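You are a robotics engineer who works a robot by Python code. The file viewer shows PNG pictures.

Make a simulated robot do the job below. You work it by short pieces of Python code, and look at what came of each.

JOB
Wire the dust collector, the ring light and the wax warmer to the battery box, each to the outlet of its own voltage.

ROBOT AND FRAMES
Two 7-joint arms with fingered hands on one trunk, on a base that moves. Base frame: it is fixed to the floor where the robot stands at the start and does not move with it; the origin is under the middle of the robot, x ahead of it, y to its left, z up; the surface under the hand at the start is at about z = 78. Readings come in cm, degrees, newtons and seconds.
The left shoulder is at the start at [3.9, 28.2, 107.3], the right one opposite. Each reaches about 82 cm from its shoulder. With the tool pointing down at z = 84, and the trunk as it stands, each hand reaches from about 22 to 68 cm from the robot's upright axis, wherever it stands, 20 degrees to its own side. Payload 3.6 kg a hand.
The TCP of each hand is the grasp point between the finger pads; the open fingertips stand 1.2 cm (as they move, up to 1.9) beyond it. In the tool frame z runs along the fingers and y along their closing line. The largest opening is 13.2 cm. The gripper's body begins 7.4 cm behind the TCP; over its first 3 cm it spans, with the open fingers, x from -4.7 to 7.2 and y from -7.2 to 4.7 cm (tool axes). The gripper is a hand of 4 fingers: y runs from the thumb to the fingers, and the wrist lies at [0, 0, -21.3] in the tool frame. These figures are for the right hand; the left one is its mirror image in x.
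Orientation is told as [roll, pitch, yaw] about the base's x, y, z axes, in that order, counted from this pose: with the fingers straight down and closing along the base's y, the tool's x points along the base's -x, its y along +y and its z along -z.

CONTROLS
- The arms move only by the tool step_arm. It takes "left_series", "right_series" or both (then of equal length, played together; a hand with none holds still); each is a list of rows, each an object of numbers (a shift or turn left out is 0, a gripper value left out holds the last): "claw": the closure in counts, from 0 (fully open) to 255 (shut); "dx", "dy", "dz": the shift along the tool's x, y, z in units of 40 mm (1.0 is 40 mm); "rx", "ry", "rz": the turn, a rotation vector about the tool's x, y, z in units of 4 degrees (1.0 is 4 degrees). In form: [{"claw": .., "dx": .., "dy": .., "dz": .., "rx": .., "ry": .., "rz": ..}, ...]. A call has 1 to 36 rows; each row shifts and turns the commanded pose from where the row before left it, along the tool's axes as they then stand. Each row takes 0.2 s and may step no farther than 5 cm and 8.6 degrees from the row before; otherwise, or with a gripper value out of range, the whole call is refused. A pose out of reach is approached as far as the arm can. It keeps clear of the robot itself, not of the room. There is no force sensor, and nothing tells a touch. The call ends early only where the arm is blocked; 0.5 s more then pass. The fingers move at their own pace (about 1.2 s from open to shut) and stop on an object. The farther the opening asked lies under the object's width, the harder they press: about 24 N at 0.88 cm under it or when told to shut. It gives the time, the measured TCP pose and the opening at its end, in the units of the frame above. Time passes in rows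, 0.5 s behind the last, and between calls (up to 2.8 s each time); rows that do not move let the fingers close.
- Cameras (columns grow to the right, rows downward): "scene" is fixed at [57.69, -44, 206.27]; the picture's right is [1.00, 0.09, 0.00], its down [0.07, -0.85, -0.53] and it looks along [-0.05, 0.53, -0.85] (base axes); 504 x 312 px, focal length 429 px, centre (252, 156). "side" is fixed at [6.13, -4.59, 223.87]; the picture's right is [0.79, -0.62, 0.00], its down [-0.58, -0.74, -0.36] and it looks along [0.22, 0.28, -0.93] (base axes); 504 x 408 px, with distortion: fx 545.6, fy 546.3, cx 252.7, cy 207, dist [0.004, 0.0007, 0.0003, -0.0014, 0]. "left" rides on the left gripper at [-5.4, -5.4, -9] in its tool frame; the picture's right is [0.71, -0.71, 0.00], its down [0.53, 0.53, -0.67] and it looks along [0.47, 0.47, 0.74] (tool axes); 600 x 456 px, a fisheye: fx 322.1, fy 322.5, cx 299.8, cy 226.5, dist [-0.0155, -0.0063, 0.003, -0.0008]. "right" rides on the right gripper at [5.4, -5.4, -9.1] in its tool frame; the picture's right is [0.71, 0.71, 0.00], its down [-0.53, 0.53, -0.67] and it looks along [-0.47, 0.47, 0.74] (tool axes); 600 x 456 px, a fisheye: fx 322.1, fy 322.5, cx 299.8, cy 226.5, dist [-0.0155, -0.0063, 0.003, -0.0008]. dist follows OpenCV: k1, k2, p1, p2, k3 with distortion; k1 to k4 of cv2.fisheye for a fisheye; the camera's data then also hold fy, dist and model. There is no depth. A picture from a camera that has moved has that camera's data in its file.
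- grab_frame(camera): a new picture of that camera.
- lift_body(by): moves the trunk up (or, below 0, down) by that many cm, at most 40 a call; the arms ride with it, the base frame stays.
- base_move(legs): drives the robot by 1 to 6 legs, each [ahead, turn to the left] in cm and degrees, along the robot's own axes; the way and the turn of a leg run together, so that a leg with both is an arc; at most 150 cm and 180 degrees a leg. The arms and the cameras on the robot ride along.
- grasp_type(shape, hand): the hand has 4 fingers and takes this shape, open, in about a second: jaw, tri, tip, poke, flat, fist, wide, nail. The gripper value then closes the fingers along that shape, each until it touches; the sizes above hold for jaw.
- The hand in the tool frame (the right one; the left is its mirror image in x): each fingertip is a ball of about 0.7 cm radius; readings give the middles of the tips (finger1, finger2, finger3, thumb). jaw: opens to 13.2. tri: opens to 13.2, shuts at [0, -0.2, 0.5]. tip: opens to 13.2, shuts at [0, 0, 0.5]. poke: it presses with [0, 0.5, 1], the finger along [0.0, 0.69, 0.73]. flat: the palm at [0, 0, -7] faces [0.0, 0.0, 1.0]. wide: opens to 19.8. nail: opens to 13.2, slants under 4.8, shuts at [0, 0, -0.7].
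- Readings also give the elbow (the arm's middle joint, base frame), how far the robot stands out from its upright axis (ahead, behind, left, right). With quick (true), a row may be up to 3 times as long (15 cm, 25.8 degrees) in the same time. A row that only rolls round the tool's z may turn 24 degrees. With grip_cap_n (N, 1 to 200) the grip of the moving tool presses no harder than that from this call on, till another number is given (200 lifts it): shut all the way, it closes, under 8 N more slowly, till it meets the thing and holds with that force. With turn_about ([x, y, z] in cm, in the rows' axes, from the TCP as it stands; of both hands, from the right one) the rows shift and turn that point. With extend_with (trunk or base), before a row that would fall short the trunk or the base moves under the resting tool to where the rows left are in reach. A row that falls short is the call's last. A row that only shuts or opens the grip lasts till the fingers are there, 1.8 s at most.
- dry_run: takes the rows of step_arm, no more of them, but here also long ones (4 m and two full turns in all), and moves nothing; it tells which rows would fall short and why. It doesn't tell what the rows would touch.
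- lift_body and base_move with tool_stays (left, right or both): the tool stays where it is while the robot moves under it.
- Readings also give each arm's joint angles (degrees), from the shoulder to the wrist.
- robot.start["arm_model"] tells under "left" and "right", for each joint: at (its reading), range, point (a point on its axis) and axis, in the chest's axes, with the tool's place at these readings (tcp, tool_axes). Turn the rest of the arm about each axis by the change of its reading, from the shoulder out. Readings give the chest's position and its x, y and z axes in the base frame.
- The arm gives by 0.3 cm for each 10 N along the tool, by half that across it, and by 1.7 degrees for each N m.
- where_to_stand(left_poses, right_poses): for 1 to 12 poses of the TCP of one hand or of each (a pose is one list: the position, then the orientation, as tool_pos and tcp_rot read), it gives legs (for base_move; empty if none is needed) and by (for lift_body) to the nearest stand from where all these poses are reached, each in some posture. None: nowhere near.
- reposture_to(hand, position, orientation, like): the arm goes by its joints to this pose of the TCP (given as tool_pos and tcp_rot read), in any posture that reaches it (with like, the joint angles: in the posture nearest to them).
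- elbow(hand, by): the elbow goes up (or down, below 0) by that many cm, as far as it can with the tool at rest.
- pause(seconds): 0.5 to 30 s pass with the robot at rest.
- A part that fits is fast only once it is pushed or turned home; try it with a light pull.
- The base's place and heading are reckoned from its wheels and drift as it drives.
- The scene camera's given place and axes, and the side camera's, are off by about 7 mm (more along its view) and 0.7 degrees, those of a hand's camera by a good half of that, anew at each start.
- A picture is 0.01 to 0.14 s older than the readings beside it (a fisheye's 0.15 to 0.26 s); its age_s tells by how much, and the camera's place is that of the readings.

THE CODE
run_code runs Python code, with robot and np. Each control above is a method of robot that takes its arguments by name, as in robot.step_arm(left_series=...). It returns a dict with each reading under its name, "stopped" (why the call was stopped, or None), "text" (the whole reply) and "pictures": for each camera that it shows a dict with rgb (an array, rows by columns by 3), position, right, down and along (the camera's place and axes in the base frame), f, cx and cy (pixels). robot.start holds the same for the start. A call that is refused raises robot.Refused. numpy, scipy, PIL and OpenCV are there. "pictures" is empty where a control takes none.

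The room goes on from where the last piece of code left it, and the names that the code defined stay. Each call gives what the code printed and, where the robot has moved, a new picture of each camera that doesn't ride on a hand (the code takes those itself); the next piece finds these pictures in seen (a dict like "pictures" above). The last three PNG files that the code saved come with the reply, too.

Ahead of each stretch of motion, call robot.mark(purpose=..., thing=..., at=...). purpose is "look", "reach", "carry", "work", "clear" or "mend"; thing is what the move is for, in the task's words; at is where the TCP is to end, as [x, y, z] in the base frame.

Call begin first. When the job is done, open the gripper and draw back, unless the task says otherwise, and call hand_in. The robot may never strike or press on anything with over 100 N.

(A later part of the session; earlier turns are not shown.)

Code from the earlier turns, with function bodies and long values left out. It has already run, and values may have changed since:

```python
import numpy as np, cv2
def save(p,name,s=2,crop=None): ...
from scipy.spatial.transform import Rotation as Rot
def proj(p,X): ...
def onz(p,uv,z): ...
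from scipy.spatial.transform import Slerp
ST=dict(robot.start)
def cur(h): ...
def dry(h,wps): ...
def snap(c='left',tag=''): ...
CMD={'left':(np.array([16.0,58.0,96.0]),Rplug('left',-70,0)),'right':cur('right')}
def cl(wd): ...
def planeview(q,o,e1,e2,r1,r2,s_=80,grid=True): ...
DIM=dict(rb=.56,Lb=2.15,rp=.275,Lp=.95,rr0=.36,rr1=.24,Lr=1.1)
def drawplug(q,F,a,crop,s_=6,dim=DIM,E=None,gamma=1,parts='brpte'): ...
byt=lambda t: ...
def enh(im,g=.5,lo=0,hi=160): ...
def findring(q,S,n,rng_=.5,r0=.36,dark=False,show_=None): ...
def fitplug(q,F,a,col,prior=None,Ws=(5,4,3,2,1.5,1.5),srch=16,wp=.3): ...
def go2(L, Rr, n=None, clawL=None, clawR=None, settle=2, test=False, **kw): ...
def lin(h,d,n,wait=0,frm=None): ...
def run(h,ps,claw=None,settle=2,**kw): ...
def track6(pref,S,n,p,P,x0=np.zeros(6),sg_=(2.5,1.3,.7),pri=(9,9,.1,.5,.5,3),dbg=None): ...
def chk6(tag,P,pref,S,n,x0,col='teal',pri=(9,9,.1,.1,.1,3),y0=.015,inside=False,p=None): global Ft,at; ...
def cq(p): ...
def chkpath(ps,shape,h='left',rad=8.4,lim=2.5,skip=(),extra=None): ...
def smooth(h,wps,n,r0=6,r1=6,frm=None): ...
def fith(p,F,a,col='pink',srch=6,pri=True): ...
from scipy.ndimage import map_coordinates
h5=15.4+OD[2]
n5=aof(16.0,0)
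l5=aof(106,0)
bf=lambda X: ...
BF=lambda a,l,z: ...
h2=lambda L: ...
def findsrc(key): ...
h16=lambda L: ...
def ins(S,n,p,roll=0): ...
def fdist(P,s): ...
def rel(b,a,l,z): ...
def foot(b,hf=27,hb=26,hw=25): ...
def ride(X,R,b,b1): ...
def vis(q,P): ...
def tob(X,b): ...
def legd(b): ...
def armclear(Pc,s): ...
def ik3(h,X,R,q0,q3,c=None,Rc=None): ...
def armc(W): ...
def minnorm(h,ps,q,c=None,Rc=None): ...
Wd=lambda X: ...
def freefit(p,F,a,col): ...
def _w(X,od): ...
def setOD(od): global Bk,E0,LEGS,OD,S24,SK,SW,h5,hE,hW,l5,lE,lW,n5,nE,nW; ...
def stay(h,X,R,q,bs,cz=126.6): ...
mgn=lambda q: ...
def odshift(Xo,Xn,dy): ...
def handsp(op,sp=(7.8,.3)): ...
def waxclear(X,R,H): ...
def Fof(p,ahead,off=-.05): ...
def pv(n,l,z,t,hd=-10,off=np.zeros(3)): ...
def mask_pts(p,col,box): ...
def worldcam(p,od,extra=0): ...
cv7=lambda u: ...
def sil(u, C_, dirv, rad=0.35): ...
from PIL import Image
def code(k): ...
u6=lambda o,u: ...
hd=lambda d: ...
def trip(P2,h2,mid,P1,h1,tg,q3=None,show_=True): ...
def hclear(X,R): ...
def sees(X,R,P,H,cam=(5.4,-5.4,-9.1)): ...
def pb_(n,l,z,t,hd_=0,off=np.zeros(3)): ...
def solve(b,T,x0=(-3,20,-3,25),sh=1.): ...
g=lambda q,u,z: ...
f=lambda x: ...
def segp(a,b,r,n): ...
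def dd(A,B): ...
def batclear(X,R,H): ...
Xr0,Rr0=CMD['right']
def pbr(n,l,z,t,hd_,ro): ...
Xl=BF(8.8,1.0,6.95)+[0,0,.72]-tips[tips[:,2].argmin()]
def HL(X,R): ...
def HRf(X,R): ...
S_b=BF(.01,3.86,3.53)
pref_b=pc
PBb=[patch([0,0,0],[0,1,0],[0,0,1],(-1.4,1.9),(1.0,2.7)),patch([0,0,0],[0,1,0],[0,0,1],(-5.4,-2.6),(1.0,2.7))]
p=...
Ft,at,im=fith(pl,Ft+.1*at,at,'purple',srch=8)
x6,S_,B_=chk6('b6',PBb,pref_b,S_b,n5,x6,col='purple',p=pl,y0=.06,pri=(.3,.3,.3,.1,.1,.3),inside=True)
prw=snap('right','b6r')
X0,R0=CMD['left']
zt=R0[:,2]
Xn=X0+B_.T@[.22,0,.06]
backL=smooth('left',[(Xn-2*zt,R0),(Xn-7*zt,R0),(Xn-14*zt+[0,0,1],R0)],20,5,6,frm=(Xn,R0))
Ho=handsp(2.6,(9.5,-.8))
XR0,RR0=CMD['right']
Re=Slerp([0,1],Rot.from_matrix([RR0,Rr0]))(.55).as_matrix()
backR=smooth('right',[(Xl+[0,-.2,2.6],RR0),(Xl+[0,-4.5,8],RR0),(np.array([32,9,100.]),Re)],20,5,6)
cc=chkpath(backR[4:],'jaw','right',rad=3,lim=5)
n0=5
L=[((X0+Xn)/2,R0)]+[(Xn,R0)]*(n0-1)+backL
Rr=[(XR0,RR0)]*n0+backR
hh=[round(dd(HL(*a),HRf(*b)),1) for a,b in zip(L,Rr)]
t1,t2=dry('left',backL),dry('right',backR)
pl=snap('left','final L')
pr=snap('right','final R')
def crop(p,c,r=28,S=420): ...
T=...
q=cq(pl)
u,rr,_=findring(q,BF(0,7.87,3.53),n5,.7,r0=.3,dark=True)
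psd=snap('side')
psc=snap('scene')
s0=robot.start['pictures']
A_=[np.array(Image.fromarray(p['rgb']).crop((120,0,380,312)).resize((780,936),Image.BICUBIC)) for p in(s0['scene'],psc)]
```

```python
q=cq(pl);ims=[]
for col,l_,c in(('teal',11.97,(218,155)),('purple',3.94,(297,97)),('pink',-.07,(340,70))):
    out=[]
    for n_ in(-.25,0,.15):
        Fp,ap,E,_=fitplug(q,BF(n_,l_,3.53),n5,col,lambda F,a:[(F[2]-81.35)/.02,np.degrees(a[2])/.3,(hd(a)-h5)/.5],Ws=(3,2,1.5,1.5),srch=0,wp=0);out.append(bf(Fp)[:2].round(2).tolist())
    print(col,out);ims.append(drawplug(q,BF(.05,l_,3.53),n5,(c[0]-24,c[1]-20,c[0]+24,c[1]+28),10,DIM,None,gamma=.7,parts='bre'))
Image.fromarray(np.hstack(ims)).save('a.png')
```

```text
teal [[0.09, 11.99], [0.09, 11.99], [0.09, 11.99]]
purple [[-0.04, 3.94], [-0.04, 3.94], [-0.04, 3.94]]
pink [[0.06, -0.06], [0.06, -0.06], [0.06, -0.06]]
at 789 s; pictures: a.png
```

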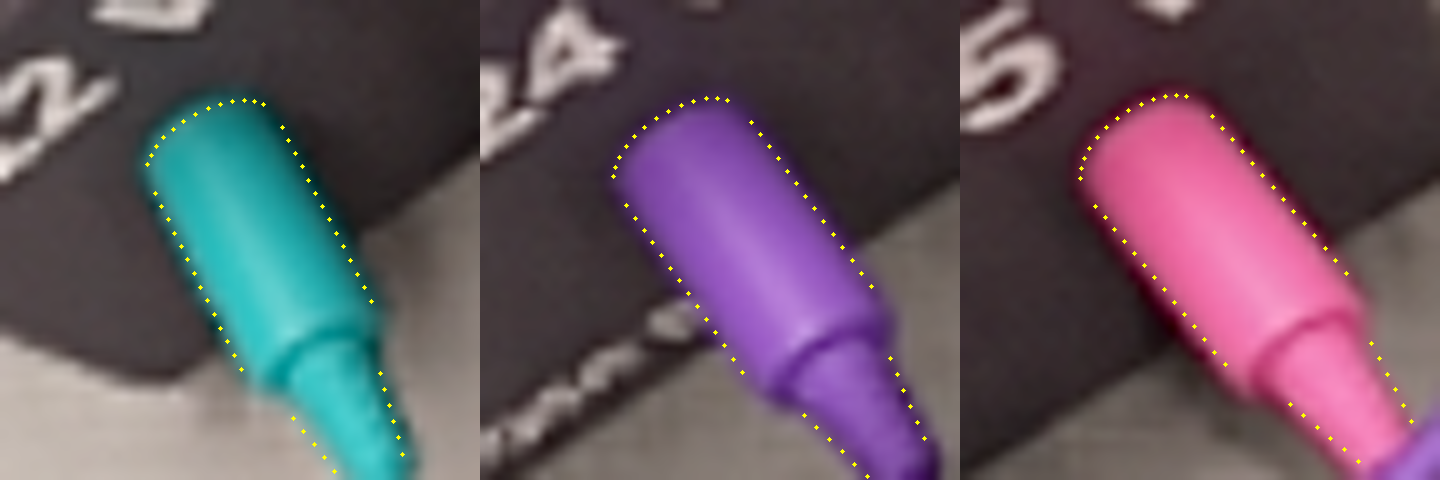

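```python
G_=pl['rgb'].astype(float).sum(2)
import matplotlib
def prof(p,q,S,n,r=.45):
    G=p['rgb'].astype(float).sum(2);v=q['position']-(S-2.3*n);v-=n*(v@n);v/=np.linalg.norm(v);w=np.cross(n,v);ns=np.linspace(-3.1,-1.5,161);out=0
    for a in np.radians(np.linspace(-40,40,9)):
        u=proj(q,S+ns[:,None]*n+r*(np.cos(a)*v+np.sin(a)*w));out=out+map_coordinates(G,[u[:,1],u[:,0]],order=3)
    k=out[30:-30].argmin()+30;return round(float(ns[k]),2),round(float(1-out[k]/np.median(out)),2)
for p in (pl,snap('left','final L2')):
    q=cq(p);print([(col,prof(p,q,BF(0,l_,3.53),n5)) for col,l_ in(('teal',11.99),('purple',3.94),('pink',-.06))])
for t in('b5','b6'):
    p=byt(t);q=cq(p);x_,es,Sx,Bx=track6(pref_b,S_b,n5,p,PBb,x6,pri=(.3,.3,.3,.1,.1,.3));print(t,prof(p,q,Sx,Bx[0]))
p=byt('B pre');print('pink close',prof(p,cq(p),BF(.01,-.16,3.53),n5))
pics=[byt(t) for t in('b2r','b3r','b4r','b5r','b6r')]
Image.fromarray(np.hstack([planeview(cq(p),BF(0,0,3.53+.6),n5,l5,(-4.5,-1.5),(-1.2,13.2),s_=70) for p in pics])).save('a.png')
```

```text
Traceback (most recent call last):
  File "code450", line 2, in <module>
    import matplotlib
ModuleNotFoundError: No module named 'matplotlib'
at 789 s; pictures: none, as the robot has not moved
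```

```python
def prof(p,q,S,n,r=.45):
    G=p['rgb'].astype(float).sum(2);v=q['position']-(S-2.3*n);v-=n*(v@n);v/=np.linalg.norm(v);w=np.cross(n,v);ns=np.linspace(-3.1,-1.5,161);out=0
    for a in np.radians(np.linspace(-40,40,9)):
        u=proj(q,S+ns[:,None]*n+r*(np.cos(a)*v+np.sin(a)*w));out=out+map_coordinates(G,[u[:,1],u[:,0]],order=3)
    k=out[30:-30].argmin()+30;return round(float(ns[k]),2),round(float(1-out[k]/np.median(out)),2)
for p in (pl,snap('left','final L2')):
    q=cq(p);print([(col,prof(p,q,BF(0,l_,3.53),n5)) for col,l_ in(('teal',11.99),('purple',3.94),('pink',-.06))])
for t in('b3','b4','b5','b6'):
    p=byt(t);q=cq(p);x_,es,Sx,Bx=track6(pref_b,S_b,n5,p,PBb,x6,pri=(.3,.3,.3,.1,.1,.3));print(t,prof(p,q,Sx-(.5*Bx[0] if t<'b5' else 0),Bx[0]))
p=byt('B pre');print('pink close',prof(p,cq(p),BF(.01,-.16,3.53),n5))
pics=[byt(t) for t in('b3r','b4r','b5r','b6r')]
Image.fromarray(np.hstack([planeview(cq(p),BF(0,0,3.53+.6),n5,l5,(-4.5,-.5),(-1.2,13.2),s_=70) for p in pics])).save('a.png')
```

```text
[('teal', (-2.32, 0.31)), ('purple', (-2.44, 0.45)), ('pink', (-2.4, 0.28))]
[('teal', (-2.32, 0.31)), ('purple', (-2.44, 0.46)), ('pink', (-2.4, 0.28))]
b3 (-2.42, 0.32)
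b4 (-2.44, 0.43)
b5 (-2.46, 0.41)
b6 (-2.46, 0.4)
pink close (-2.44, 0.41)
at 789 s; pictures: a.png
```

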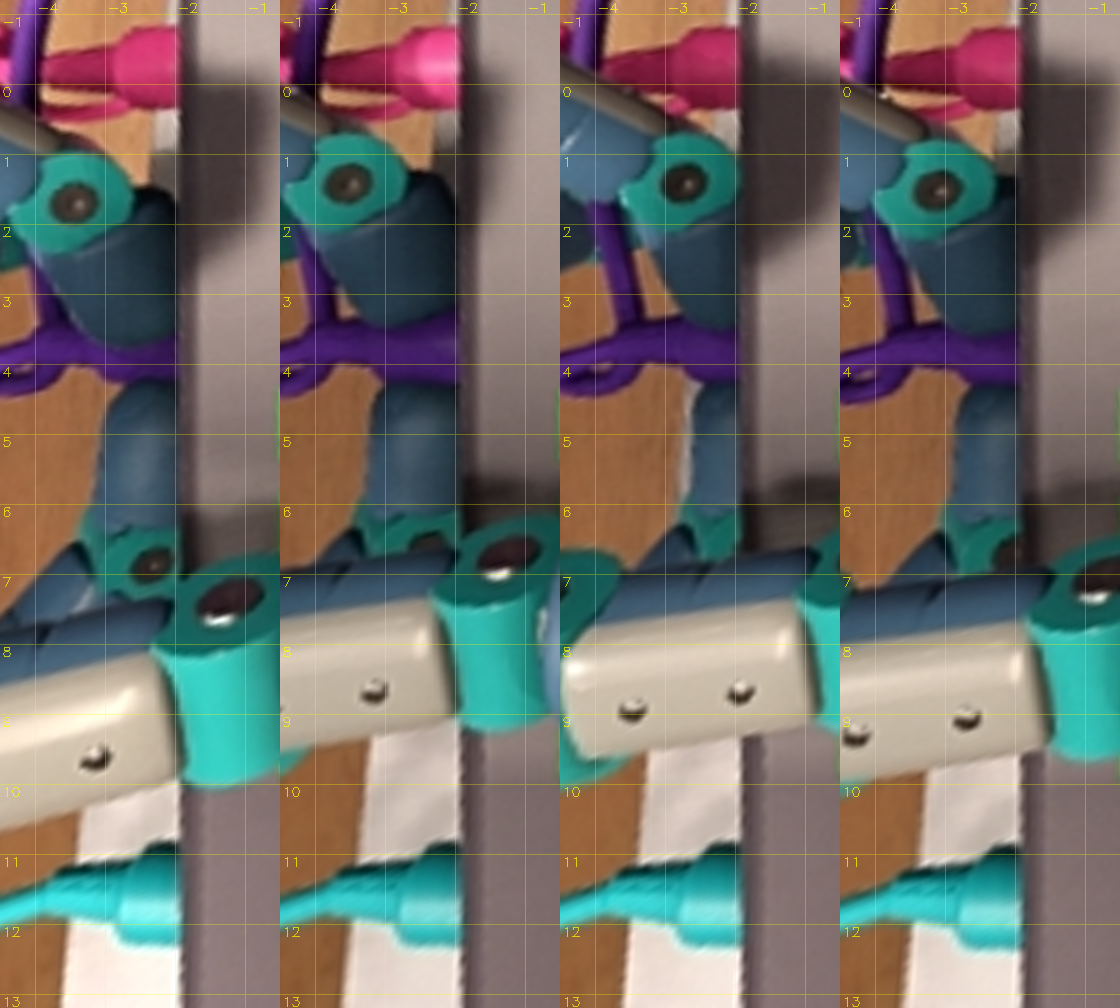

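Request:
hand_in()

```text
Handed in.
```

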